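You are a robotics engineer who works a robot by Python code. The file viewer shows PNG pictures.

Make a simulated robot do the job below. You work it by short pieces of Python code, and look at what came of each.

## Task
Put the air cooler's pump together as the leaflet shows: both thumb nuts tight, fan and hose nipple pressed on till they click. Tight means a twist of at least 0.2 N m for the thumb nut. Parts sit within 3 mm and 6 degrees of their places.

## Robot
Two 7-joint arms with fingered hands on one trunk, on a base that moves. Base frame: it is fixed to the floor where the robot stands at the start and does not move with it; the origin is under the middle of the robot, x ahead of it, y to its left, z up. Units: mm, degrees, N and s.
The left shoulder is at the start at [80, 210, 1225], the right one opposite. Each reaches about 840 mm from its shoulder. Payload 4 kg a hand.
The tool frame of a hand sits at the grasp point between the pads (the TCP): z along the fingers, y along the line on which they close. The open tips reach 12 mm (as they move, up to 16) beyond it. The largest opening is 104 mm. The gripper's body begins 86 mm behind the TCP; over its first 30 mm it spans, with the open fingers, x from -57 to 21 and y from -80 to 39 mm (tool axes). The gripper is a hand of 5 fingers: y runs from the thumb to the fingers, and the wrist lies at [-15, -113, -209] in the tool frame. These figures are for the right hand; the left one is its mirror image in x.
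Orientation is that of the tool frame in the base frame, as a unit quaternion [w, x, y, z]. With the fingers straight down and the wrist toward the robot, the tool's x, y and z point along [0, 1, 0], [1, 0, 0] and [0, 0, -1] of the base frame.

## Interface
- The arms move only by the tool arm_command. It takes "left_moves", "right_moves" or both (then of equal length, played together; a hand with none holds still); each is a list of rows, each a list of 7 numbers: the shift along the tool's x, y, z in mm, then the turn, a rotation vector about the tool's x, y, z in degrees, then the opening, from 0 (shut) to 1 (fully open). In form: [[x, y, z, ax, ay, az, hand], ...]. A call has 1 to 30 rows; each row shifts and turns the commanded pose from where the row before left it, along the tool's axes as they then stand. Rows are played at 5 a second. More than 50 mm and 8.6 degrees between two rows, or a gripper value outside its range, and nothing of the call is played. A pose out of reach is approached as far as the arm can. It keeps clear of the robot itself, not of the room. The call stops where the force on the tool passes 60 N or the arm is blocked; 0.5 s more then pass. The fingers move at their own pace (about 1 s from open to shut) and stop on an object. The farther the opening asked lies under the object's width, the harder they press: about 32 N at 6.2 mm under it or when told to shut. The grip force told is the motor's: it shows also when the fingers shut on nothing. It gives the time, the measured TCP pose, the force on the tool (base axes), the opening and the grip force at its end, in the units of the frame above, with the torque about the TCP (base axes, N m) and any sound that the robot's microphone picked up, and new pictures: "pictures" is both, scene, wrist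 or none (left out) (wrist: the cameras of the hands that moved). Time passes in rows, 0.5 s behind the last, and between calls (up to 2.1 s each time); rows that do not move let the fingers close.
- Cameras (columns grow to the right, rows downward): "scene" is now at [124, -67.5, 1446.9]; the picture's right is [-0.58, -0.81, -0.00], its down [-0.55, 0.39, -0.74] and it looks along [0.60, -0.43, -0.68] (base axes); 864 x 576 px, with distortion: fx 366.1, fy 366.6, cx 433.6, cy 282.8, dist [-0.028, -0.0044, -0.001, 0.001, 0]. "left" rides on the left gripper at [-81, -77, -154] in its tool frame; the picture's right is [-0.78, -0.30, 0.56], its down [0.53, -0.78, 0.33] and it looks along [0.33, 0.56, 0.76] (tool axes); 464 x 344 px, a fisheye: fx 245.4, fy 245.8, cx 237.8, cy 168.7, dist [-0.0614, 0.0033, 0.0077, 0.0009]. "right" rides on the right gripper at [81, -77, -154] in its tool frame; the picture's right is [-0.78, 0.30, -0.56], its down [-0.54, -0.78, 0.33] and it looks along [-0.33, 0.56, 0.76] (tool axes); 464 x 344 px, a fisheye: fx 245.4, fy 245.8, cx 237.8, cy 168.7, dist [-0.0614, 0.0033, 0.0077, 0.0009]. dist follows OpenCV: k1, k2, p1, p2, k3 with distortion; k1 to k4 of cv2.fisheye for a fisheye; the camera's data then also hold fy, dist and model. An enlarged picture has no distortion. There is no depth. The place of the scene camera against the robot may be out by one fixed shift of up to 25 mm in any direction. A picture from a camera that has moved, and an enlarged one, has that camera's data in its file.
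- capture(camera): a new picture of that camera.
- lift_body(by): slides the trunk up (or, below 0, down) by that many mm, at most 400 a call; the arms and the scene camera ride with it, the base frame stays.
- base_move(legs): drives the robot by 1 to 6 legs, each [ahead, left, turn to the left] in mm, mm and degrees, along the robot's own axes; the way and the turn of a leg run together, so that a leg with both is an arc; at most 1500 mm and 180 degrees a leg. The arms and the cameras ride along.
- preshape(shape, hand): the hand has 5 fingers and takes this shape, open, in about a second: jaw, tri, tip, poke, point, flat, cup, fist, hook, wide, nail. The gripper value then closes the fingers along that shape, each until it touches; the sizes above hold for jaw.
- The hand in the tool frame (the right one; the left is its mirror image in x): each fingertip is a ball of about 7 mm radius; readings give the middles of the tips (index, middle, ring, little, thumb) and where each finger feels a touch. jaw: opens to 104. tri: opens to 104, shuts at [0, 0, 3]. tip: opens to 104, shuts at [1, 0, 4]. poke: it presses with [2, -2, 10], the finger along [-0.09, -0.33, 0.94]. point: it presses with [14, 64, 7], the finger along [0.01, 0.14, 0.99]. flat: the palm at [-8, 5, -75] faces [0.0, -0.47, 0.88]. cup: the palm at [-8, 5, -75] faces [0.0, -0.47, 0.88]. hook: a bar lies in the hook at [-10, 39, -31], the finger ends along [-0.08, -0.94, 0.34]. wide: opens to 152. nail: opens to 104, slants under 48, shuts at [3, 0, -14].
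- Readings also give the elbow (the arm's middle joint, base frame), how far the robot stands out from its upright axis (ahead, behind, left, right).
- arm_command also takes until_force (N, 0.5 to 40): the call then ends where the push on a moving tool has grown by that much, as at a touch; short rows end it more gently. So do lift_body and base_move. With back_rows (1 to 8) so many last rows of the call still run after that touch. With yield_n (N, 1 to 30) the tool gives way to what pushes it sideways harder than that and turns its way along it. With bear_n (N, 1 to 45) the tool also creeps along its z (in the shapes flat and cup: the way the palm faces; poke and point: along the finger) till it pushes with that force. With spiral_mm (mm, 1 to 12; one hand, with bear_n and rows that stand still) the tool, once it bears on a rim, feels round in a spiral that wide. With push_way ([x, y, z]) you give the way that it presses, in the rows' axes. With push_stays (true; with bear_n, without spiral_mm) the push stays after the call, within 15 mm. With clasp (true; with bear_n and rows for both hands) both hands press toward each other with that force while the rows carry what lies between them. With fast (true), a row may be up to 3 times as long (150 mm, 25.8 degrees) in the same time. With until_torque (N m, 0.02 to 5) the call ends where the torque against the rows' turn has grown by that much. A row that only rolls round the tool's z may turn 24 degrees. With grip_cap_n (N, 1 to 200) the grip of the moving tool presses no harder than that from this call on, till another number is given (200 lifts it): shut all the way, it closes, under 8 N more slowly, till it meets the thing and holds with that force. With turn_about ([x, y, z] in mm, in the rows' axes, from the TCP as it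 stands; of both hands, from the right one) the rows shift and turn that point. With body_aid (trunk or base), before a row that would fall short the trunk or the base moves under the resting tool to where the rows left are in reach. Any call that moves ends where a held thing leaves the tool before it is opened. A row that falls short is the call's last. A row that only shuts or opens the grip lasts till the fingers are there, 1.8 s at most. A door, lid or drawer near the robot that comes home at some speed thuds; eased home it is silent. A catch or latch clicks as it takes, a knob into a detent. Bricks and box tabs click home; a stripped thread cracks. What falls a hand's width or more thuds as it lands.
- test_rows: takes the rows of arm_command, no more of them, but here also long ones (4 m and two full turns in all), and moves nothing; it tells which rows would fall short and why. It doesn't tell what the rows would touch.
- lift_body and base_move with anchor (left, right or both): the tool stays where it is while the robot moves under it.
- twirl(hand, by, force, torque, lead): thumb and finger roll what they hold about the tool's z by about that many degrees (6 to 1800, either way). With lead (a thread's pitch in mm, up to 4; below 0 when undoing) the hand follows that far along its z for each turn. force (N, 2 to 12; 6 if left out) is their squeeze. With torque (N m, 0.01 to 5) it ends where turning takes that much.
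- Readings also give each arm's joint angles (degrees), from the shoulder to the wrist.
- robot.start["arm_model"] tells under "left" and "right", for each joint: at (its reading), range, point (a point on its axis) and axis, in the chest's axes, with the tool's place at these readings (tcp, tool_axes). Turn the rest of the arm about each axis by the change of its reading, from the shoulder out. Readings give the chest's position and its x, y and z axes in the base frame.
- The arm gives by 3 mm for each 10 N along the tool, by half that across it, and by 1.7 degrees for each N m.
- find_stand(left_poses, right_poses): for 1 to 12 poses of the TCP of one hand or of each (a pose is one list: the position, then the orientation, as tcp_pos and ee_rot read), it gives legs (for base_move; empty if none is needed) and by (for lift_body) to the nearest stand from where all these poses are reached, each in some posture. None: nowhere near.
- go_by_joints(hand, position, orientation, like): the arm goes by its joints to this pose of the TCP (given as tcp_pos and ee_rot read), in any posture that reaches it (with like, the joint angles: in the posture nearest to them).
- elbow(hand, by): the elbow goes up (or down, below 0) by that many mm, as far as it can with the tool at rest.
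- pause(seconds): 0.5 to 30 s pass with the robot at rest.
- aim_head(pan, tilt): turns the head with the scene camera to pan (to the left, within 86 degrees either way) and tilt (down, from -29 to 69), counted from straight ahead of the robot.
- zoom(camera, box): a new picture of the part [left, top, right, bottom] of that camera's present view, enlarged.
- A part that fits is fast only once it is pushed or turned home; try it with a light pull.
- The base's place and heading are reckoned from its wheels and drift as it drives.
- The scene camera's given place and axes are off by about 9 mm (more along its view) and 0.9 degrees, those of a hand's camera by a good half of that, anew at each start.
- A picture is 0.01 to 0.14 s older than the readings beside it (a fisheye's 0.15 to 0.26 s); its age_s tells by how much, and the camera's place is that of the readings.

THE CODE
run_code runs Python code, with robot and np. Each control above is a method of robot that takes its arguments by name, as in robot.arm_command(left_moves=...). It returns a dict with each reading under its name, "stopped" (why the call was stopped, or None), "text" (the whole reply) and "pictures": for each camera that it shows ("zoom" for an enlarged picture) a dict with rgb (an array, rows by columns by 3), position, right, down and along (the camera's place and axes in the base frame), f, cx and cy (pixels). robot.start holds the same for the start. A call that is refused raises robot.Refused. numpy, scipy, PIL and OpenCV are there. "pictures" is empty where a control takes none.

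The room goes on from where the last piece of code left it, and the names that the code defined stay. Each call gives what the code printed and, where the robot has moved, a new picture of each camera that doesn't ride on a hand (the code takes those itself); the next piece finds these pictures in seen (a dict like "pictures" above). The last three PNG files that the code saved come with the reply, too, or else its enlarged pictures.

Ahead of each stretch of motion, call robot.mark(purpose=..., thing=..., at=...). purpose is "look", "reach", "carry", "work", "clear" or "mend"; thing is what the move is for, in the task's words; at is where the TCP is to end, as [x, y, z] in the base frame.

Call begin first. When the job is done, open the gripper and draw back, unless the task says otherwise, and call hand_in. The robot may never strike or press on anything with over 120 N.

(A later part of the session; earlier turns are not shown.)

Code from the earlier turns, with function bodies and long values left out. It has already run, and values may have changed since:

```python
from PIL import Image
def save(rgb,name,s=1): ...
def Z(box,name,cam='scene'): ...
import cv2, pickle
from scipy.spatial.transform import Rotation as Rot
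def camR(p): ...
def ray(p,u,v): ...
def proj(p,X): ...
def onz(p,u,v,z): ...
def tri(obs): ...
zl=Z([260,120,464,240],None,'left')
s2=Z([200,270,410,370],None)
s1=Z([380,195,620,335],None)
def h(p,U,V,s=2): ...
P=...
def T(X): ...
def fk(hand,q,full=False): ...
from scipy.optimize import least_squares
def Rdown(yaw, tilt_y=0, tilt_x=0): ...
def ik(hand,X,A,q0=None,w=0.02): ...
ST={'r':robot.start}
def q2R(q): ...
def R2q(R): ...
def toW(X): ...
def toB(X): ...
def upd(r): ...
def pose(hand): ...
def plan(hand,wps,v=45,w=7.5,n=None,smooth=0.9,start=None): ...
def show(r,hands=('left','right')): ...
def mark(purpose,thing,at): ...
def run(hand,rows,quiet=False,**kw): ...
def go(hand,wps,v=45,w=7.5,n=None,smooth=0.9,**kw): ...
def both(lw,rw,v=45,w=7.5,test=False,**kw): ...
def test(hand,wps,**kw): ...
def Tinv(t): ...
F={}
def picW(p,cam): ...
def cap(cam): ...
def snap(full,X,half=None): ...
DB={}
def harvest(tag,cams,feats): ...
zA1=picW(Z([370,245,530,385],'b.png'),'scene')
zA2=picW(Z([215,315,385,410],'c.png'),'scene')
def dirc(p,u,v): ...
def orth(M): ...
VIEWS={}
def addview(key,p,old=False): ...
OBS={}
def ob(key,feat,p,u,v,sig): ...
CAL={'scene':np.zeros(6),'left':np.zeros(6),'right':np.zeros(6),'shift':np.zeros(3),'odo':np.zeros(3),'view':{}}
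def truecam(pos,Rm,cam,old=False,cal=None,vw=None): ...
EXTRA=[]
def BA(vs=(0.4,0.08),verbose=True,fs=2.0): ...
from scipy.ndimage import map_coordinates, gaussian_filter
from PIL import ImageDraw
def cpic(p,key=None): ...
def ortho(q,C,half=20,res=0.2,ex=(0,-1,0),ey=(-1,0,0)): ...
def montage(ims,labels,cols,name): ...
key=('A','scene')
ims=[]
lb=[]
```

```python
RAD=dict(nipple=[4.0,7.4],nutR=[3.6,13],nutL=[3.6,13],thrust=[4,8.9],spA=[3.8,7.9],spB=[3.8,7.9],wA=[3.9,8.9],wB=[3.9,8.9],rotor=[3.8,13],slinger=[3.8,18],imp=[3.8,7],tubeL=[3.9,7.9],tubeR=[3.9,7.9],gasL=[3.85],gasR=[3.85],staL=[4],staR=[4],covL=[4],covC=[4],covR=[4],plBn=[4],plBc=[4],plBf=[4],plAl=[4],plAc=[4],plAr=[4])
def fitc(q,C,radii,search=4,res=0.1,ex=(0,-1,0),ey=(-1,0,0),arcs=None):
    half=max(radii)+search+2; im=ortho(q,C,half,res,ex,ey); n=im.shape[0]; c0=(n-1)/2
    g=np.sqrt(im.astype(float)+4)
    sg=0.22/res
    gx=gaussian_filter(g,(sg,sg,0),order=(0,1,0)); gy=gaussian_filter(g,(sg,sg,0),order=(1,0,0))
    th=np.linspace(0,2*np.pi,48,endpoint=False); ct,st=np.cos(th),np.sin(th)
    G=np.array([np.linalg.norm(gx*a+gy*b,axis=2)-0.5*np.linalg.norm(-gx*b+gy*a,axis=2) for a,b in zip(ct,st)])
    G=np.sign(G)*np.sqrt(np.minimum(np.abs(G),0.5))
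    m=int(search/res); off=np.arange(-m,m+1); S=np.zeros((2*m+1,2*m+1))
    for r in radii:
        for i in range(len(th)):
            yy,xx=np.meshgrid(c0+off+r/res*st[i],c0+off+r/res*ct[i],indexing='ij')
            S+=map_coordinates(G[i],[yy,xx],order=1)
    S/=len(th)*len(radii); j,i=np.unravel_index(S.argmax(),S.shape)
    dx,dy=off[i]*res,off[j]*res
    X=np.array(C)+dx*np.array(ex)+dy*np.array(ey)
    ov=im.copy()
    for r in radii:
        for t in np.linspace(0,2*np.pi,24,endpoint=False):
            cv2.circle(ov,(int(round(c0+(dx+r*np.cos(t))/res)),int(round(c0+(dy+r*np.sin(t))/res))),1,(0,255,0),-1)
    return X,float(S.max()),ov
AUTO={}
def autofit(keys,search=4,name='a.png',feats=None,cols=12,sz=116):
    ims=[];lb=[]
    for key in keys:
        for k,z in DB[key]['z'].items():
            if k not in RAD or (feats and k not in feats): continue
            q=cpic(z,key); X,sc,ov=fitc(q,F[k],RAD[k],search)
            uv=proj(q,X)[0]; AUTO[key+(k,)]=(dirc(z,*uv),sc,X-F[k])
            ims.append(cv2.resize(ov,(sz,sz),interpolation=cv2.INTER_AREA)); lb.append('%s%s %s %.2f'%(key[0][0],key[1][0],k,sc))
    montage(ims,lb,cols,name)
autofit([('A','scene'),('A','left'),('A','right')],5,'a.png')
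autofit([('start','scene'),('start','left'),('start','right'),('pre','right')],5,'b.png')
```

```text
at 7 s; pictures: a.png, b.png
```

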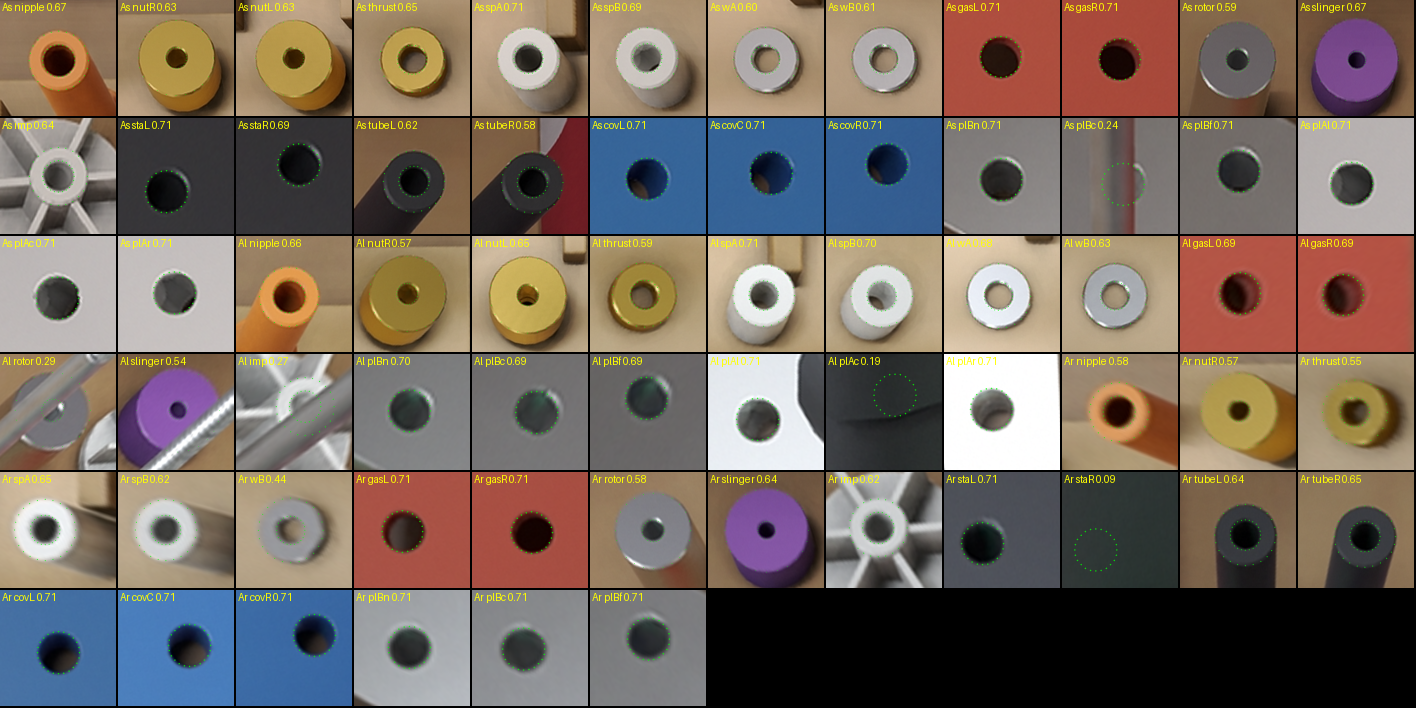

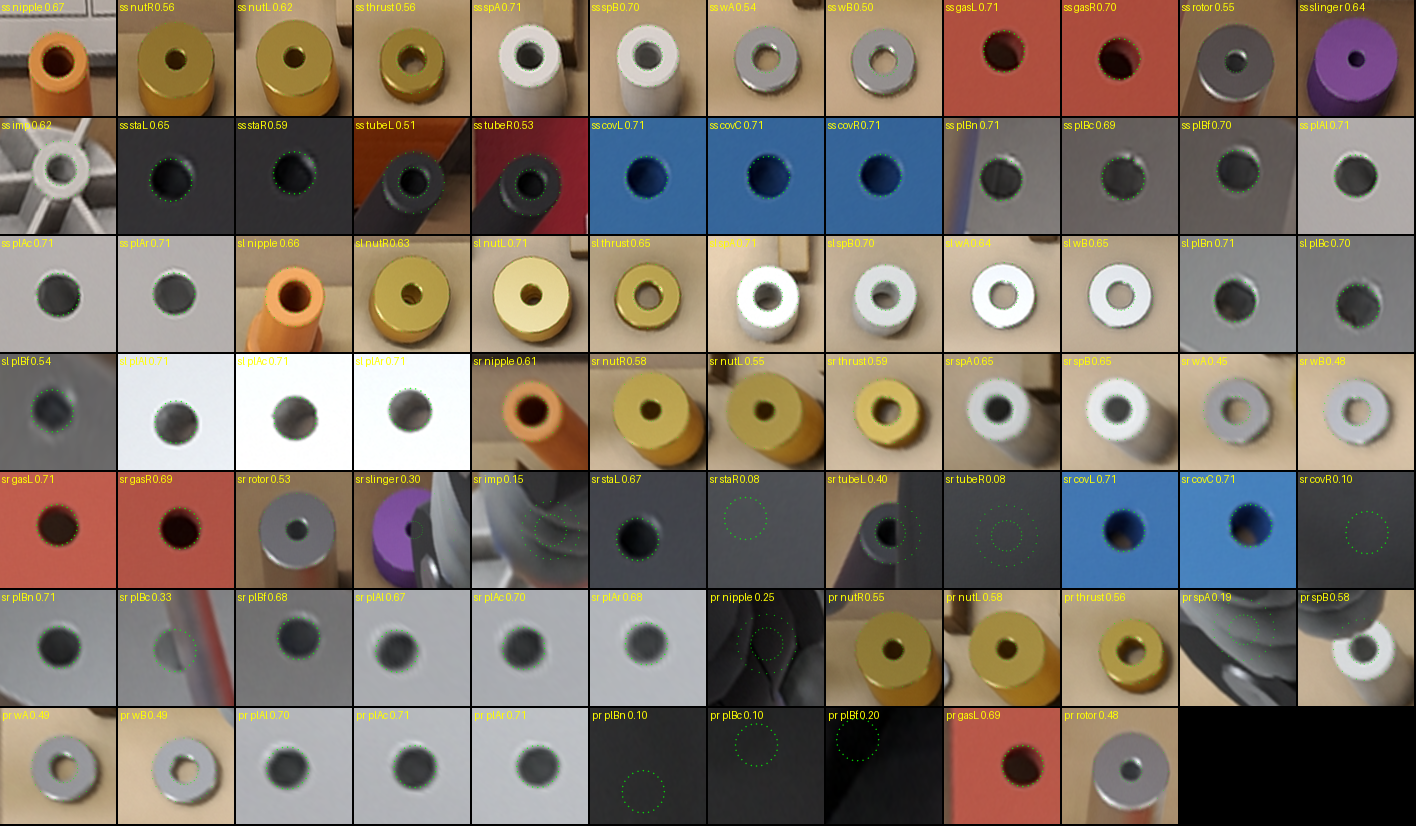

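```python
for k in list(OBS):
    if not k[2].startswith('rod'): del OBS[k]
def accept(th=0.43,sig=0.0004):
    for k,(d,sc,_) in AUTO.items():
        if sc>th: OBS[k]=(d,sig if k[1]=='scene' else sig*1.3)
    AUTO.clear()
accept()
dd=BA(verbose=2)
def crop(q,X,half=8,n=200):
    # view-aligned patch around X, "up" along world z
    d=np.array(X)-q['position']; d/=np.linalg.norm(d)
    ex=np.cross(d,[0,0,1.]); ex/=np.linalg.norm(ex); ey=np.cross(d,ex)
    return ortho(q,X,half,2*half/n,ex,ey).copy(),ex,ey
ims=[];lb=[]
for k in('rodL','rodC','rodR'):
    for key in DB:
        if k in DB[key]['z']:
            im,ex,ey=crop(cpic(DB[key]['z'][k],key),F[k],10,200); im[100,95:106]=(0,255,0); im[95:106,100]=(0,255,0); ims.append(im); lb.append(k+' '+key[0]+key[1])
montage(ims,lb,6,'a.png')
```

```text
cost 22.595530707683295 n 140
scene [-0.1  -1.02  8.79  0.64  0.15  0.22] +- [2.01 3.23 3.88 0.11 0.12 0.11]
left [-2.97 -1.16  5.03 -0.2   0.13 -0.07] +- [1.38 1.23 1.88 0.11 0.11 0.11]
right [ 4.07  2.67  4.56  0.19  0.04 -0.48] +- [1.42 1.25 1.89 0.11 0.1  0.11]
shift [ -1.79  -3.72 -11.27] odo [ 1.15 -1.24  0.34]
rms mm {('A', 'left'): 0.13, ('A', 'right'): 0.08, ('A', 'scene'): 0.29, ('pre', 'right'): 0.16, ('start', 'left'): 0.17, ('start', 'right'): 0.27, ('start', 'scene'): 0.14}
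worst [(('A', 'scene', 'rodR'), 1.0), (('start', 'right', 'rodR'), 0.8), (('A', 'scene', 'rodL'), 0.8), (('A', 'scene', 'rodC'), 0.7), (('start', 'right', 'rodC'), 0.6), (('start', 'right', 'rodL'), 0.6), (('start', 'scene', 'rotor'), 0.4), (('start', 'left', 'wA'), 0.3)]
covC [ 417.61 -331.06  857.72] [1.24 1.29 2.47] 4
covL [ 416.83 -287.83  857.94] [1.19 1.22 2.43] 4
covR [ 418.39 -374.11  857.54] [1.3  1.38 2.53] 3
gasL [ 417.09 -137.33  863.55] [1.06 1.06 2.31] 6
gasR [ 418.43 -223.4   863.25] [1.12 1.14 2.36] 5
imp [ 614.9  -169.66  860.88] [1.34 1.19 2.42] 3
nipple [466.78 175.15 896.77] [1.04 0.95 2.31] 6
nutL [425.76 266.89 871.43] [1.08 1.   2.37] 6
nutR [463.71 124.28 870.76] [1.04 0.96 2.31] 7
plAc [456.58 397.56 859.82] [1.22 1.28 2.53] 5
plAl [455.08 440.78 859.56] [1.26 1.37 2.58] 6
plAr [458.78 354.93 859.36] [1.18 1.15 2.48] 6
plBc [625.11  -4.   858.36] [1.23 1.1  2.37] 4
plBf [662.75 -24.43 858.33] [1.28 1.13 2.38] 6
plBn [587.28  16.83 858.54] [1.16 1.05 2.35] 6
rodC [ 484.62   -4.52 1060.25] [2.6  1.2  3.02] 3
rodL [ 484.65   38.47 1043.86] [2.55 1.28 3.05] 3
rodR [ 485.2   -47.41 1043.97] [2.79 1.18 3.2 ] 3
rotor [ 606.66 -106.14  880.32] [1.27 1.12 2.39] 5
slinger [ 676.68 -157.16  858.81] [1.39 1.23 2.42] 4
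spA [436.23 211.9  868.87] [1.06 0.97 2.35] 6
spB [393.58 174.88 868.7 ] [1.01 0.95 2.32] 7
staL [ 623.1  -295.67  877.75] [1.5  1.34 2.49] 4
staR [ 622.65 -381.09  878.65] [2.54 2.11 3.17] 2
thrust [413.49 124.32 860.83] [1.01 0.95 2.31] 7
tubeL [ 498.61 -301.46  929.48] [1.25 1.23 2.4 ] 3
tubeR [ 485.29 -353.69  929.54] [1.32 1.32 2.46] 3
wA [427.18 306.07 859.2 ] [1.11 1.05 2.42] 6
wB [403.15 221.21 859.09] [1.05 0.97 2.35] 7
at 7 s; pictures: a.png
```

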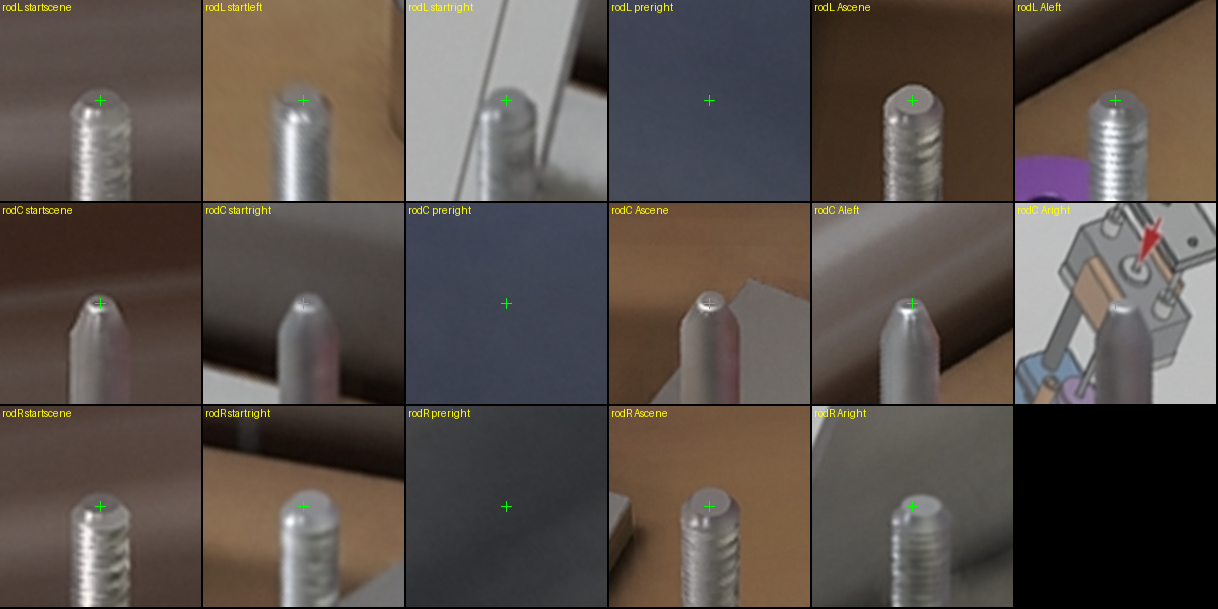

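```python
def addoff(key,k,dx,dy,sig=0.0006,X=None):
    z=DB[key]['z'][k]; q=cpic(z,key); X=F[k] if X is None else X
    _,ex,ey=crop(q,X,1,2); uv=proj(q,X+dx*ex+dy*ey)[0]; OBS[key+(k,)]=(dirc(z,*uv),sig)
ss,sl_,sr,As,Al,Ar=('start','scene'),('start','left'),('start','right'),('A','scene'),('A','left'),('A','right')
for key,k,dx,dy in [(ss,'rodL',.1,0),(sl_,'rodL',-.2,-.4),(sr,'rodL',.1,-.4),(As,'rodL',.1,-.1),(Al,'rodL',.2,0),(ss,'rodC',0,0),(sr,'rodC',.5,-.1),(As,'rodC',.1,-.1),(Al,'rodC',-.2,.3),(Ar,'rodC',.7,.3),(ss,'rodR',.1,0),(sr,'rodR',.7,-.4),(As,'rodR',.1,-.2),(Ar,'rodR',.9,0)]: addoff(key,k,dx,dy)
EXTRA[:]=[lambda X:np.array([X[a][2]-X[b][2] for a,b in [('nutL','nutR'),('spA','spB'),('wA','wB'),('plAl','plAr'),('covL','covR'),('gasL','gasR'),('rodL','rodR'),('tubeL','tubeR'),('staL','staR'),('plBn','plBf')]])/0.25]
dd=BA(verbose=2)
mark('reach','brass thrust washer',F['thrust'])
r=upd(robot.preshape(shape='nail',hand='left')); show(r,['left']); print(r['left_fingertips'])
zz=picW(Z([20,190,260,370],'a.png'),'scene')
Lp=cap('left'); save(Lp['rgb'],'b.png',2)
```

```text
cost 22.92516471721666 n 145
scene [ 0.3  -1.02  8.38  0.64  0.16  0.16] +- [1.9  3.21 3.76 0.1  0.11 0.1 ]
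left [-3.03 -0.74  4.96 -0.15  0.15 -0.12] +- [1.34 1.07 1.82 0.1  0.11 0.1 ]
right [ 3.98  2.8   4.35  0.16  0.08 -0.54] +- [1.38 1.19 1.86 0.1  0.09 0.1 ]
shift [ -1.75  -3.54 -11.17] odo [ 0.89 -1.35  0.35]
rms mm {('A', 'left'): 0.13, ('A', 'right'): 0.08, ('A', 'scene'): 0.08, ('pre', 'right'): 0.16, ('start', 'left'): 0.17, ('start', 'right'): 0.15, ('start', 'scene'): 0.14}
worst [(('start', 'right', 'nutR'), 0.4), (('start', 'scene', 'rotor'), 0.4), (('start', 'left', 'wA'), 0.3), (('A', 'left', 'thrust'), 0.3), (('start', 'scene', 'thrust'), 0.3), (('start', 'left', 'wB'), 0.3), (('start', 'left', 'thrust'), 0.3), (('pre', 'right', 'plAc'), 0.2)]
covC [ 417.61 -331.63  858.25] [1.19 1.25 2.39] 4
covL [ 416.87 -288.44  858.31] [1.13 1.18 2.36] 4
covR [ 418.35 -374.63  858.29] [1.22 1.33 2.36] 3
gasL [ 417.1  -137.92  863.65] [1.   0.99 2.29] 6
gasR [ 418.41 -223.99  863.62] [1.06 1.09 2.29] 5
imp [ 615.04 -170.13  861.06] [1.29 1.14 2.38] 3
nipple [466.84 174.95 896.29] [0.97 0.88 2.29] 6
nutL [425.88 266.86 870.52] [1.   0.93 2.3 ] 6
nutR [463.72 123.97 870.43] [0.97 0.88 2.3 ] 7
plAc [456.67 397.76 858.84] [1.17 1.2  2.44] 5
plAl [455.17 441.09 858.49] [1.2  1.26 2.42] 6
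plAr [458.85 355.01 858.49] [1.12 1.08 2.41] 6
plBc [625.31  -4.33 858.25] [1.18 1.04 2.34] 4
plBf [662.94 -24.78 858.3 ] [1.24 1.08 2.33] 6
plBn [587.47  16.47 858.33] [1.09 0.99 2.33] 6
rodC [ 485.27   -4.93 1059.81] [0.88 0.89 2.19] 5
rodL [ 484.81   38.17 1043.9 ] [0.9  0.86 2.2 ] 5
rodR [ 485.92  -48.05 1043.84] [0.91 0.91 2.2 ] 4
rotor [ 606.78 -106.57  880.43] [1.22 1.06 2.35] 5
slinger [ 676.9  -157.58  858.96] [1.34 1.19 2.38] 4
spA [436.29 211.73 868.21] [0.98 0.89 2.3 ] 6
spB [393.55 174.6  868.18] [0.93 0.86 2.29] 7
staL [ 623.16 -296.13  878.24] [1.45 1.31 2.41] 4
staR [ 623.74 -382.26  878.25] [1.58 1.54 2.42] 2
thrust [413.5  123.98 860.37] [0.94 0.87 2.29] 7
tubeL [ 498.53 -301.9   930.07] [1.19 1.2  2.32] 3
tubeR [ 485.29 -354.16  930.09] [1.23 1.29 2.32] 3
wA [427.2  306.04 858.41] [1.05 0.98 2.33] 6
wB [403.15 221.02 858.42] [0.97 0.89 2.32] 7
left t 8.4 X [ 379.31  284.98 1078.2 ] yaw -39.9 z [-0.   -0.01 -1.  ] F [ 0.71  0.63 -0.6 ] M [ 0.01 -0.01  0.  ] open 99.0 grip 0.1 q [79.7, 61.7, -50.8, 116.1, 87.4, -99.5, -14.2]
[[0.3, 57.7, 3.5], [8.9, -3.3, -42.1], [25.4, -7.7, -51.1], [36.6, -8.5, -55.1], [0.2, -58.8, 2.4]]
at 8 s; pictures: scene, a.png, b.png
```

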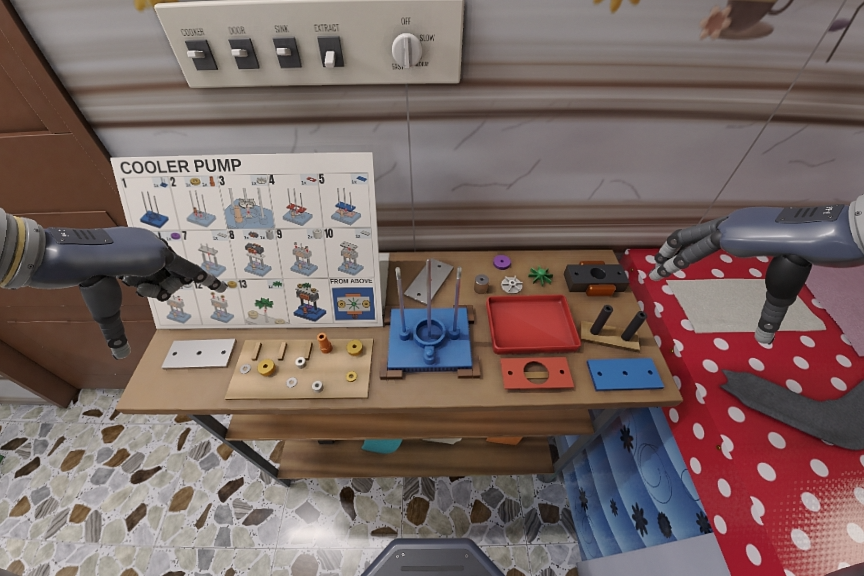

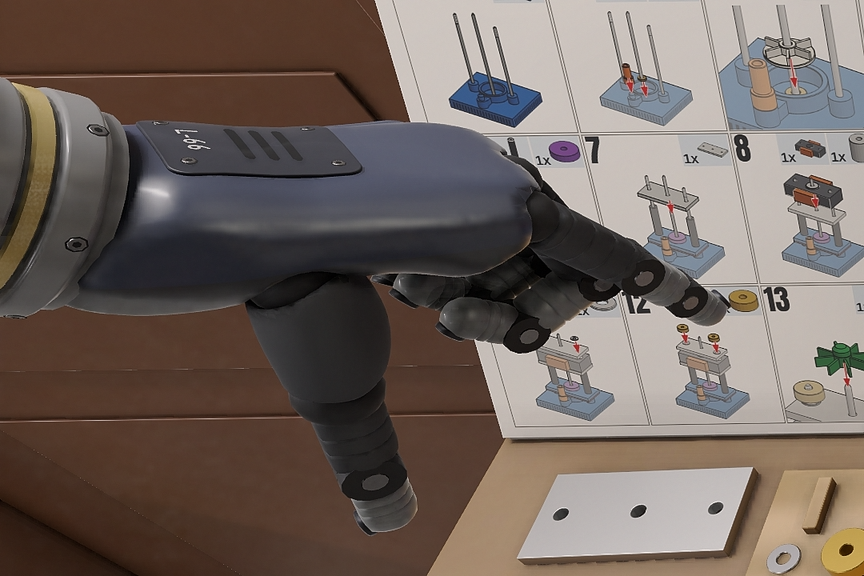

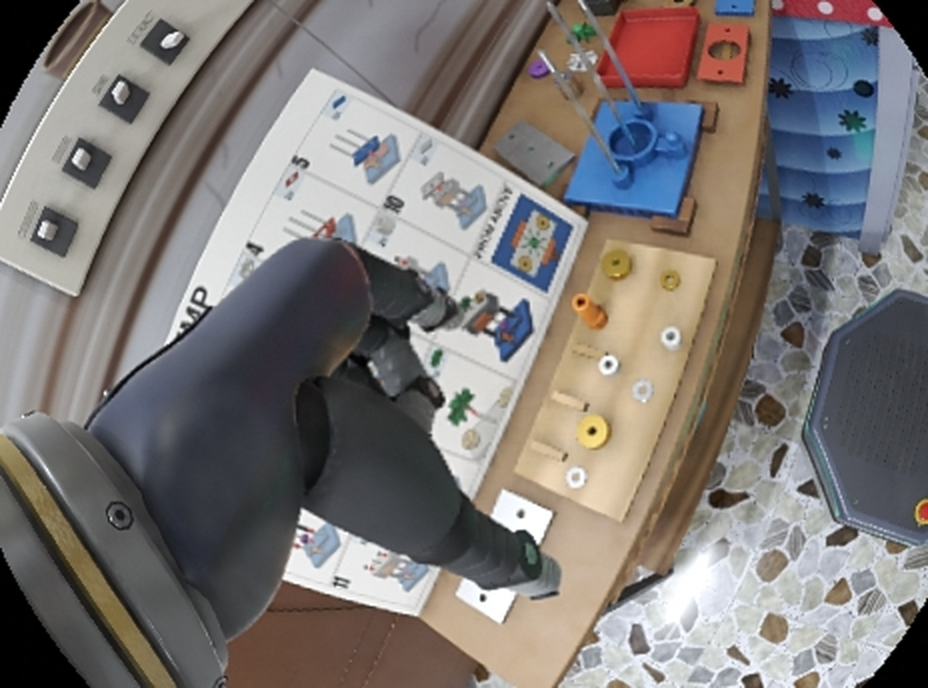

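```python
def tips(hand): return np.array(ST['r'][hand+'_fingertips'])
def mid(hand): t=tips(hand); return (t[0]+t[4])/2
def tipsW(hand): X,R_=pose(hand); return X+tips(hand)@R_.T
RL=Rdown(-70)
tg=F['thrust']+[0,0,28]
mark('reach','brass thrust washer',[tg[0],tg[1],850])
r=go('left',[(tg+[-5,15,70],RL,0.27),(tg,RL,0.27)])
print(tips('left'),mid('left'),tipsW('left')[[0,4]])
harvest('B',['left'],['thrust','nutR','nipple','spA','spB','wB','gasL','gasR','covL','rodL'])
harvest('B',['scene'],['thrust','nutR','spB','gasL','gasR','covL','rotor','plBn','plAr','rodC'])
save(DB[('B','left')]['full']['rgb'],'a.png',2)
zz=picW(Z([270,290,420,410],'b.png'),'scene')
```

```text
left t 10.5 X [412.68 122.94 887.8 ] yaw -70.2 z [-0.  0. -1.] F [-0.01  0.54  0.  ] M [-0.01 -0.02  0.  ] open 27.6 grip 0.0 q [63.9, 40.1, -80.6, 105.0, 65.6, -79.0, -40.1]
  > left joints allow a turn about the tool's z of : [170.0, -110.0]
[[ -2.5  19.9 -14.5]
 [  9.6  -4.  -48.4]
 [ 24.8  -6.1 -56.2]
 [ 35.8  -8.  -61.4]
 [ -1.6 -20.9 -15.8]] [ -2.05  -0.5  -15.15] [[417.08 103.34 902.26]
 [404.11 142.03 903.64]]
at 10 s; pictures: scene, a.png, b.png
```

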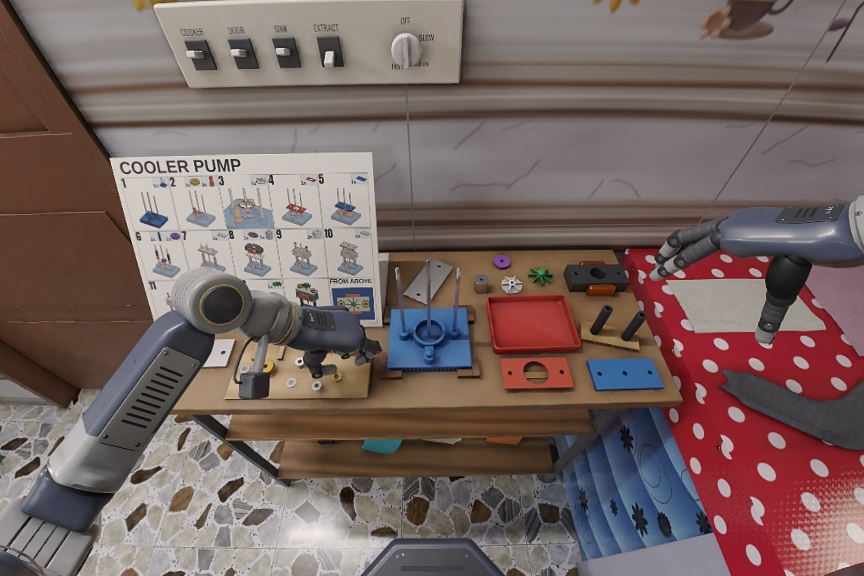

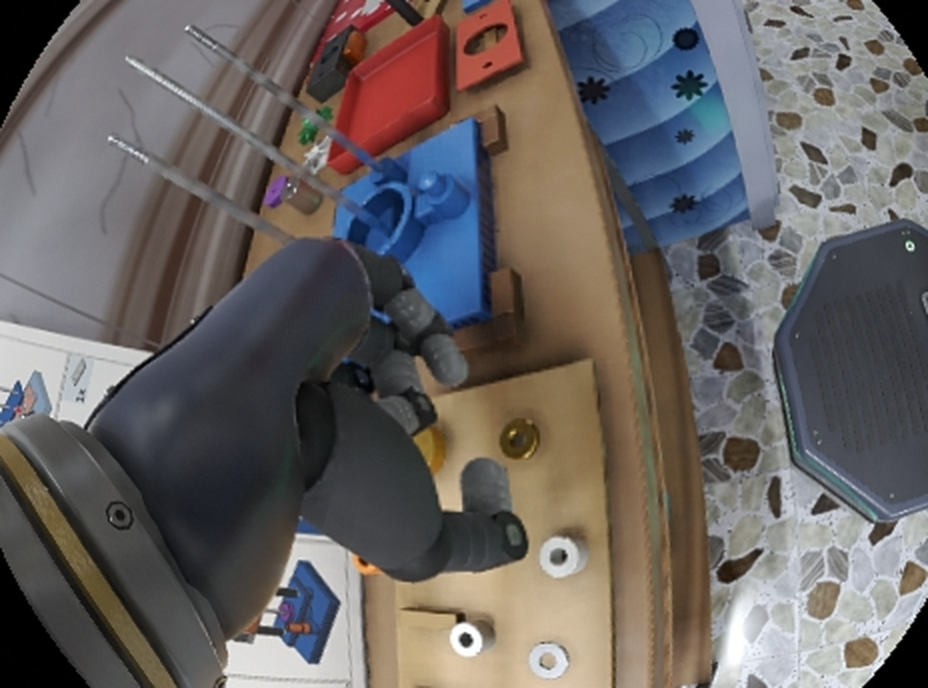

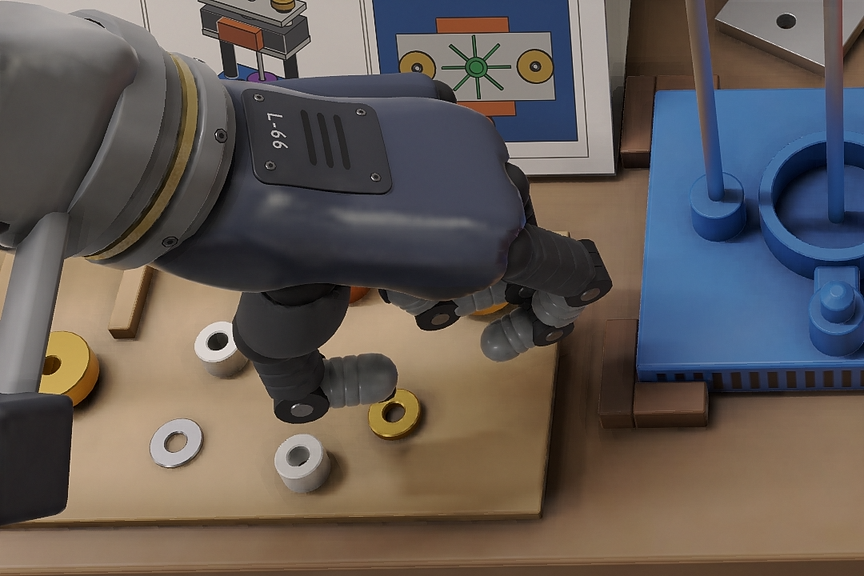

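```python
def ingest(tag,cams,search=3,name='a.png',th=0.5,ba=True,verbose=True):
    keys=[(tag,c) for c in cams]
    for key in keys: addview(key,DB[key]['full'])
    autofit(keys,search,name)
    print({k[1][0]+k[2]:(round(v[1],2),tuple(v[2][:2].round(1))) for k,v in AUTO.items()})
    accept(th)
    if ba: BA(verbose=verbose)
ingest('B',['left','scene'])
for k in('thrust','nutR','nipple','spB','rodC'): print(k,F[k])
def toT(hand,X): p,R_=pose(hand); return (np.array(X)-p)@R_
qs=cpic(zz,('B','scene')); ql=cpic(DB[('B','left')]['full'],('B','left'))
X,e=tri([(qs,298,410),h(ql,513,540)]); print('thumb IP disc',toT('left',X),e)
def draw(q,pts,name=None,s=1,rad=None,col=(0,255,0)):
    im=q['rgb'].copy() if s==1 else cv2.resize(q['rgb'],None,fx=s,fy=s,interpolation=cv2.INTER_CUBIC)
    for X in pts:
        u,v=(proj(q,X)[0]+.5)*s-.5; cv2.circle(im,(int(round(u)),int(round(v))),1,col,-1)
        if rad:
            d=X-q['position']; d/=np.linalg.norm(d); ex=np.cross(d,[0,0,1.]); ex/=np.linalg.norm(ex); ey=np.cross(d,ex)
            for t in np.linspace(0,2*np.pi,32,endpoint=False):
                u,v=(proj(q,X+rad*(ex*np.cos(t)+ey*np.sin(t)))[0]+.5)*s-.5; cv2.circle(im,(int(round(u)),int(round(v))),1,col,-1)
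    if name: save(im,name)
    return im
tw_=tipsW('left'); fs_=cap('scene'); fl_=cap('left')
a=draw(cpic(snap(fs_,tw_[[0,4]].mean(0)),('B','scene')),tw_[[0,4]],rad=7)
b=draw(cpic(snap(fl_,tw_[[0,4]].mean(0),55),('B','left')),tw_[[0,4]],rad=7,s=576/464)
save(np.hstack([a,b[:576]]),'b.png')
```

```text
{'lthrust': (0.54, (np.float64(-1.0), np.float64(-1.6))), 'lnutR': (0.16, (np.float64(-1.9), np.float64(-0.9))), 'lnipple': (0.31, (np.float64(-1.8), np.float64(-1.7))), 'lspA': (0.71, (np.float64(-1.5), np.float64(-2.1))), 'lspB': (0.66, (np.float64(-1.2), np.float64(-1.7))), 'lwB': (0.61, (np.float64(-1.2), np.float64(-2.1))), 'lgasL': (0.68, (np.float64(-1.0), np.float64(0.7))), 'lgasR': (0.58, (np.float64(-0.8), np.float64(1.0))), 'sthrust': (0.1, (np.float64(-1.9), np.float64(3.0))), 'snutR': (0.13, (np.float64(-3.0), np.float64(-2.8))), 'sspB': (0.66, (np.float64(-0.2), np.float64(0.0))), 'sgasL': (0.71, (np.float64(0.0), np.float64(-0.2))), 'sgasR': (0.71, (np.float64(-0.1), np.float64(-0.2))), 'scovL': (0.71, (np.float64(-0.2), np.float64(-0.1))), 'srotor': (0.59, (np.float64(-0.3), np.float64(0.0))), 'splBn': (0.71, (np.float64(-0.1), np.float64(0.0))), 'splAr': (0.71, (np.float64(-0.2), np.float64(-0.1)))}
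cost 28.515342958606286 n 158
scene [ 1.31 -1.    7.42  0.66  0.16  0.14] +- [1.77 3.2  3.71 0.09 0.1  0.09]
left [-2.65 -0.15  3.53 -0.14  0.13 -0.12] +- [1.28 0.97 1.74 0.09 0.09 0.1 ]
right [ 4.09  4.06  3.07  0.16  0.08 -0.56] +- [1.35 1.05 1.78 0.09 0.08 0.09]
shift [ -2.76  -3.14 -11.11] odo [ 0.43 -1.01  0.37]
rms mm {('A', 'left'): 0.1, ('A', 'right'): 0.09, ('A', 'scene'): 0.09, ('B', 'left'): 0.07, ('B', 'scene'): 0.08, ('pre', 'right'): 0.16, ('start', 'left'): 0.19, ('start', 'right'): 0.15, ('start', 'scene'): 0.17}
worst [(('start', 'scene', 'thrust'), 0.4), (('start', 'scene', 'rotor'), 0.4), (('start', 'left', 'thrust'), 0.4), (('start', 'right', 'nutR'), 0.3), (('start', 'left', 'wA'), 0.3), (('start', 'left', 'wB'), 0.3), (('pre', 'right', 'spB'), 0.3), (('start', 'scene', 'slinger'), 0.2)]
thrust [412.63 123.52 859.88]
nutR [463.01 123.64 869.76]
nipple [466.1  174.77 895.71]
spB [392.57 174.43 867.46]
rodC [ 484.57   -5.52 1059.79]
thumb IP disc [ -3.77 -47.57 -13.19] [0.4, 0.4]
at 10 s; pictures: a.png, b.png
```

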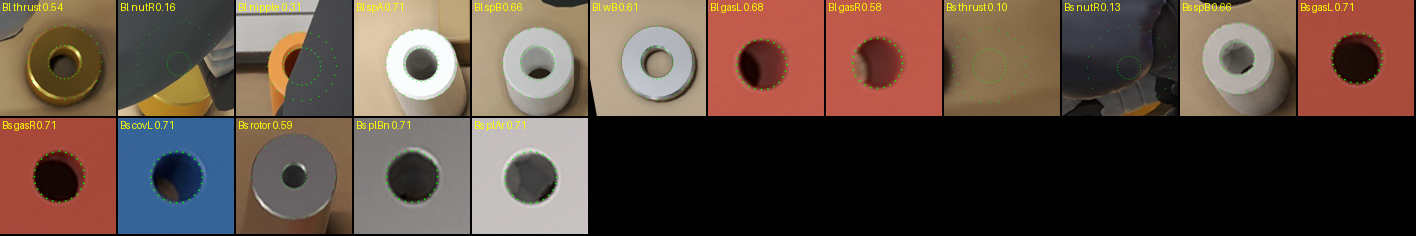

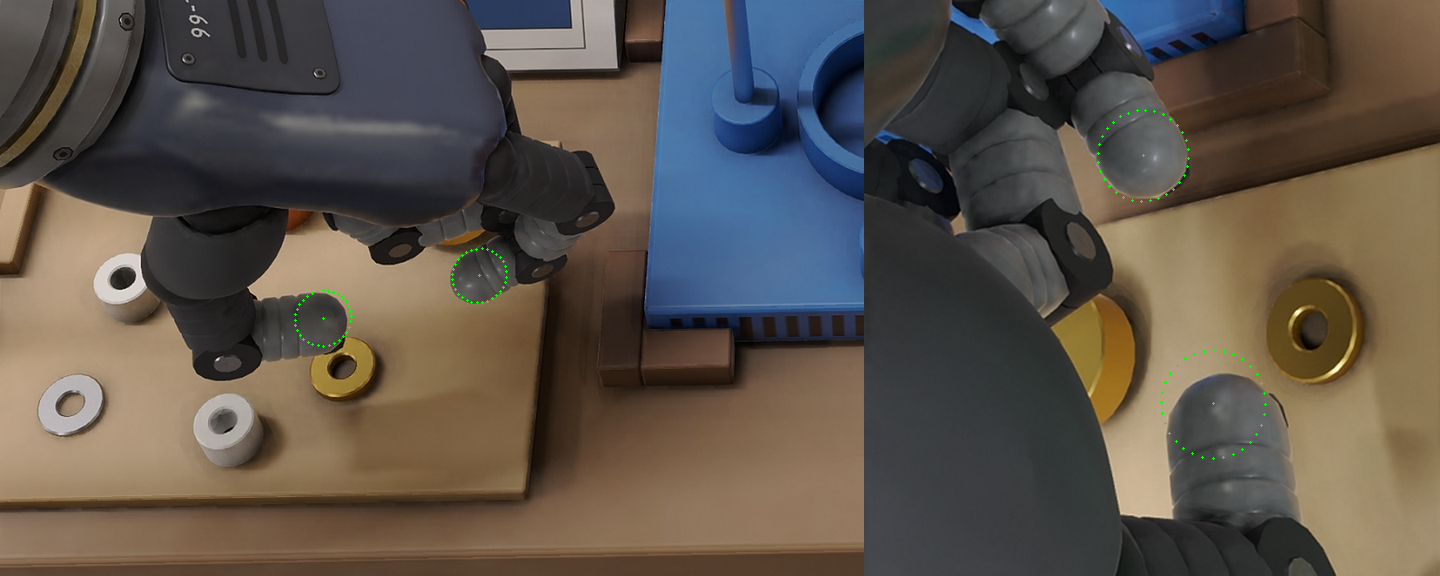

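```python
print({k:v.round(2) for k,v in CAL['view'].items()})
RL=Rdown(-40); m=mid('left')
C=np.r_[F['thrust'][:2],856+7+5]
r=go('left',[(C-RL@m+[0,0,16],RL,0.27),(C-RL@m,RL,0.27)],v=14,w=7)
print(tipsW('left')[[0,4]],tipsW('left')[[0,4]].mean(0)-C)
```

```text
{('A', 'left'): array([ 0.04, -0.43, -0.38, -0.03,  0.07,  0.02]), ('A', 'right'): array([-0.15,  0.02,  0.07, -0.02, -0.01,  0.03]), ('A', 'scene'): array([-0.01, -0.  , -0.03, -0.  , -0.  ,  0.01]), ('B', 'left'): array([ 0.09,  0.4 ,  0.33,  0.01, -0.03, -0.03]), ('B', 'scene'): array([ 0.03,  0.02, -0.08,  0.  , -0.01,  0.  ]), ('pre', 'right'): array([-0.01,  0.27, -0.32, -0.01,  0.07,  0.04]), ('start', 'left'): array([ 0.03,  0.17,  0.06,  0.04, -0.01,  0.02]), ('start', 'right'): array([-0.  , -0.42,  0.26, -0.04, -0.06, -0.04]), ('start', 'scene'): array([-0.01, -0.02,  0.09,  0.  , -0.01, -0.02])}
left t 12.2 X [415.38 125.28 853.5 ] yaw -40.1 z [-0.  0. -1.] F [0.08 1.34 0.1 ] M [-0.04  0.01 -0.02] open 28.3 grip 0.0 q [79.2, 25.1, -94.2, 111.6, 36.6, -72.1, -16.1]
  > left joints allow a turn about the tool's z of : [190.0, -140.0]
[[429.6  109.82 867.05]
 [396.8  138.71 868.06]] [ 0.57  0.74 -0.44]
at 12 s; pictures: scene
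```

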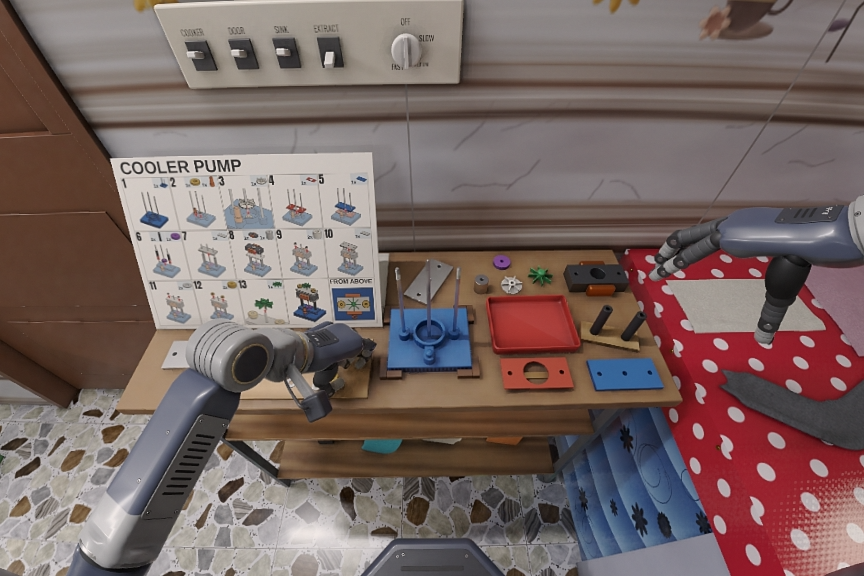

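```python
harvest('C',['left'],['thrust','spB','wB','gasL'])
ingest('C',['left'],name='c.png')
print(F['thrust'],toT('left',F['thrust']),tips('left')[[0,4]])
fl_=DB[('C','left')]['full']; fs_=cap('scene'); tw_=tipsW('left')
a=draw(cpic(snap(fs_,tw_[[0,4]].mean(0))),tw_[[0,4]],rad=7)
b=draw(cpic(snap(fl_,tw_[[0,4]].mean(0),55),('C','left')),tw_[[0,4]],rad=7,s=576/464)
save(np.hstack([a[:,150:700],b[:576]]),'b.png')
```

```text
{'lthrust': (0.12, (np.float64(-1.0), np.float64(1.8))), 'lspB': (0.37, (np.float64(-2.0), np.float64(-1.1))), 'lwB': (0.52, (np.float64(-1.8), np.float64(-2.0)))}
cost 32.618172942509005 n 159
scene [ 2.01 -0.85  6.48  0.64  0.2   0.15] +- [1.74 3.2  3.69 0.09 0.1  0.09]
left [-3.   -0.2   3.77 -0.13  0.16 -0.08] +- [1.28 0.95 1.74 0.09 0.09 0.09]
right [ 4.11  4.52  2.86  0.12  0.08 -0.53] +- [1.35 1.04 1.78 0.09 0.08 0.09]
shift [ -2.16  -2.67 -11.5 ] odo [ 0.45 -1.14  0.37]
rms mm {('A', 'left'): 0.1, ('A', 'right'): 0.09, ('A', 'scene'): 0.09, ('B', 'left'): 0.07, ('B', 'scene'): 0.08, ('C', 'left'): 0.05, ('pre', 'right'): 0.18, ('start', 'left'): 0.2, ('start', 'right'): 0.14, ('start', 'scene'): 0.18}
worst [(('start', 'scene', 'thrust'), 0.5), (('start', 'scene', 'rotor'), 0.5), (('start', 'left', 'thrust'), 0.4), (('start', 'left', 'wA'), 0.3), (('start', 'right', 'nutR'), 0.3), (('pre', 'right', 'spB'), 0.3), (('start', 'left', 'wB'), 0.3), (('start', 'scene', 'slinger'), 0.3)]
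[412.83 123.06 859.07] [-3.35 -0.54 -5.57] [[ -2.7  20.8 -13.6]
 [ -1.7 -22.9 -14.5]]
at 12 s; pictures: c.png, b.png
```

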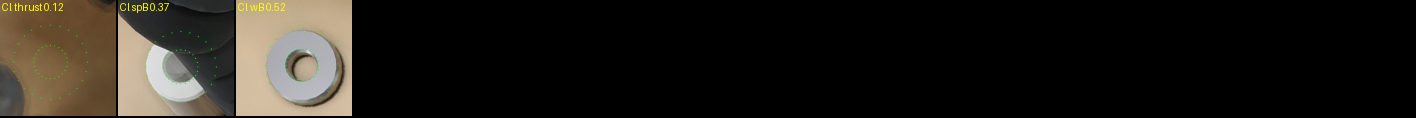

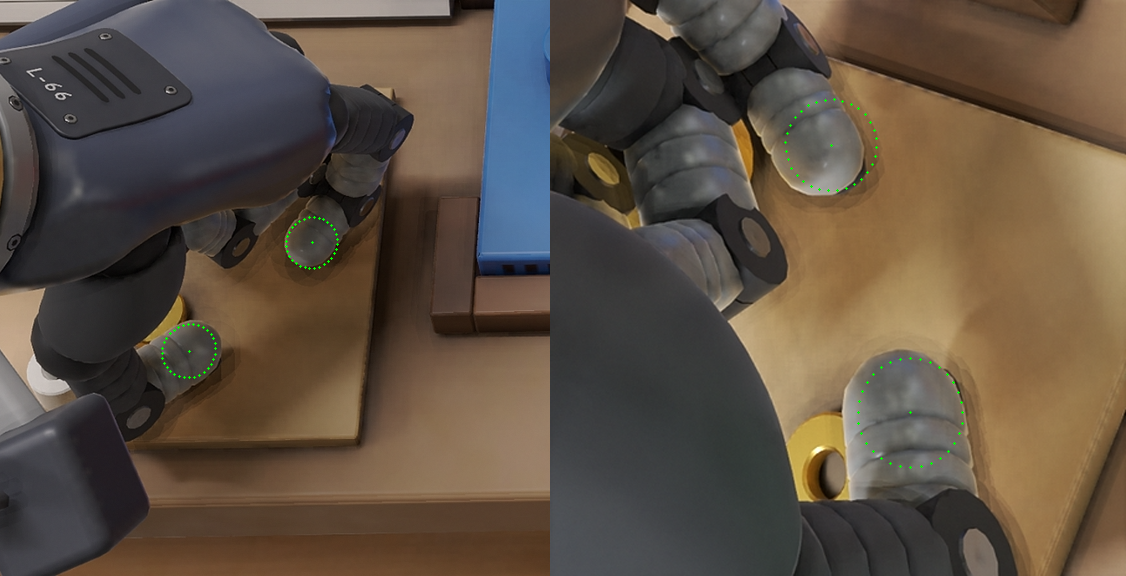

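```python
for k in [k for k in OBS if k[2]=='thrust']: OBS[k[:2]+('thrust0',)]=OBS.pop(k)
F['thrust0']=F['thrust'].copy()
qs=cpic(zz,('B','scene')); X=onz(qs,394,412,F['thrust'][2]); X,sc,ov=fitc(qs,X,RAD['thrust'],3); print('B scene',X,sc)
q=cpic(snap(fl_,X,45),('C','left')); X2,sc2,ov2=fitc(q,X,RAD['thrust'],4); print('C left',X2,sc2)
fr_=cap('right'); z=snap(fr_,X,20); q3=cpic(z); X3,sc3,ov3=fitc(q3,X,RAD['thrust'],4); print('right',X3,sc3)
montage([ov,ov2,ov3,z['rgb']],['Bs','Cl','r',''],4,'a.png')
F['thrust']=X2
for yaw in(-90,-95,-100,-105):
    Rr=Rdown(yaw); print(yaw,{k:((F[k]-X2)@Rr)[:2].round() for k in('spB','spA','nipple','nutR')})
_=Z([370,245,680,410],'b.png')
```

```text
B scene [412.29 147.07 859.07] 0.6136380715354561
C left [415.09 148.77 859.07] 0.2528374179105735
right [412.99 147.47 859.07] 0.35525081100967887
-90 {'spB': array([-22., -25.]), 'spA': array([ 21., -63.]), 'nipple': array([ 51., -26.]), 'nutR': array([48., 26.])}
-95 {'spB': array([-24., -23.]), 'spA': array([ 15., -64.]), 'nipple': array([ 49., -30.]), 'nutR': array([50., 21.])}
-100 {'spB': array([-26., -21.]), 'spA': array([ 10., -65.]), 'nipple': array([ 46., -34.]), 'nutR': array([52., 17.])}
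-105 {'spB': array([-28., -19.]), 'spA': array([  4., -66.]), 'nipple': array([ 43., -38.]), 'nutR': array([53., 12.])}
at 12 s; pictures: a.png, b.png
```

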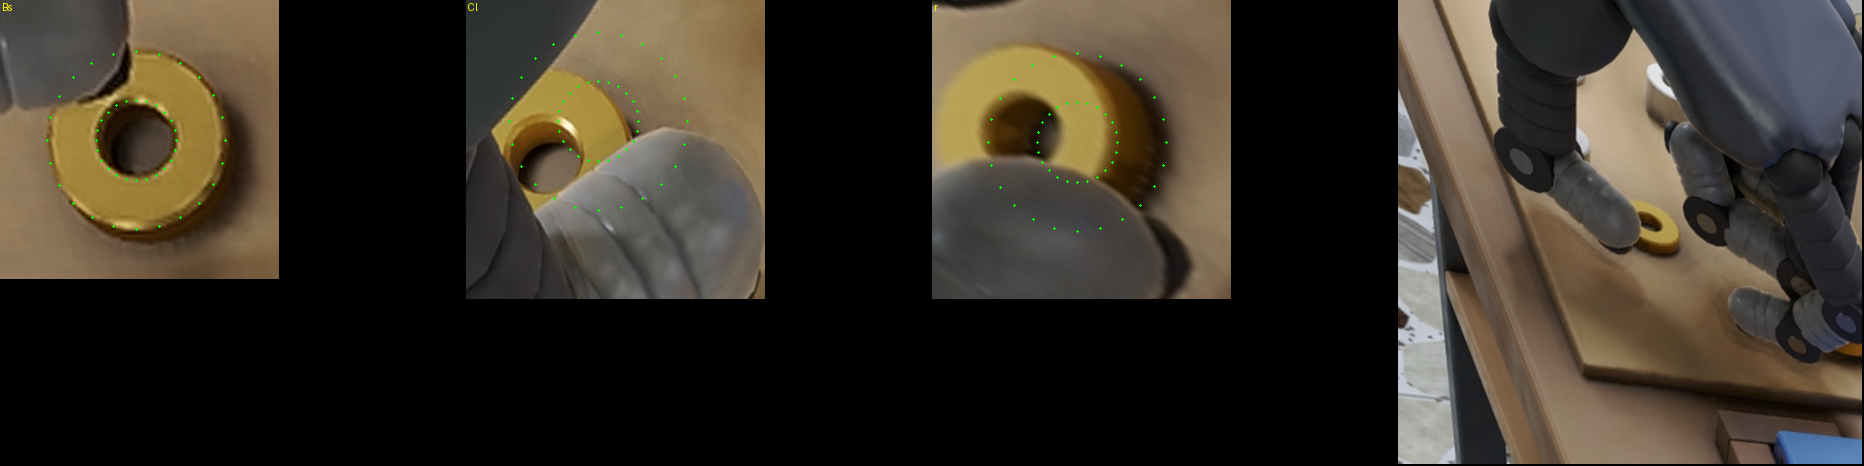

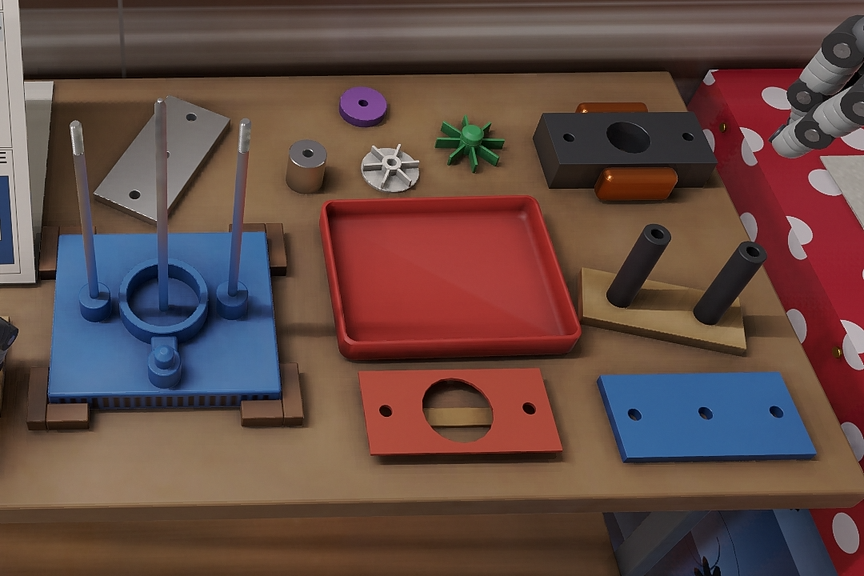

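```python
F['thrust']=np.array([412.3,153.7,859.1])
RL=Rdown(-92); m=np.array([-2.2,-0.7,-14.5])
C=np.r_[F['thrust'][:2],856+7+16]
X0,R0=pose('left')
mark('mend','brass thrust washer',C-RL@m-[0,0,16])
r=go('left',[(X0+[0,0,15],R0,0.27),(C-RL@m,RL,0.27)],v=12,w=7.8,smooth=0.6)
def look(name,X,cams=('scene','left'),half={'scene':40,'left':50,'right':50},pts=None,rad=None):
    out={};ims=[]
    for c in cams:
        f=cap(c); z=snap(f,X,half[c] if isinstance(half,dict) else half)
        if z is None: continue
        q=cpic(z); out[c]=q; im=draw(q,pts if pts is not None else [],rad=rad)
        if c=='scene': im=cv2.resize(im[:,144:720],(464,464),interpolation=cv2.INTER_AREA)
        ims.append(im)
    if name: montage(ims,list(out),len(ims),name)
    return out
Q=look('a.png',F['thrust']+[0,0,8],pts=tipsW('left')[[0,4]],rad=7)
for c,q in Q.items():
    X,sc,ov=fitc(q,F['thrust'],RAD['thrust'],5); print(c,X,sc,toT('left',X))
print(tips('left')[[0,4]])
```

```text
left t 14.7 X [413.63 153.21 864.  ] yaw -91.8 z [ 0.01  0.   -1.  ] F [-0.08  0.18  0.1 ] M [0.   0.   0.02] open 28.3 grip 0.1 q [61.1, 46.2, -80.4, 92.6, 79.9, -83.7, -67.2]
  > left joints allow a turn about the tool's z of : [140.0, -190.0]
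scene [412.4 153.5 859.1] 0.5959653557890617 [-1.27 -0.24  4.89]
left [411.4 154.6 859.1] 0.6065661032660454 [-2.31 -1.31  4.88]
[[ -2.7  20.8 -13.6]
 [ -1.7 -22.9 -14.5]]
at 15 s; pictures: scene, a.png
```

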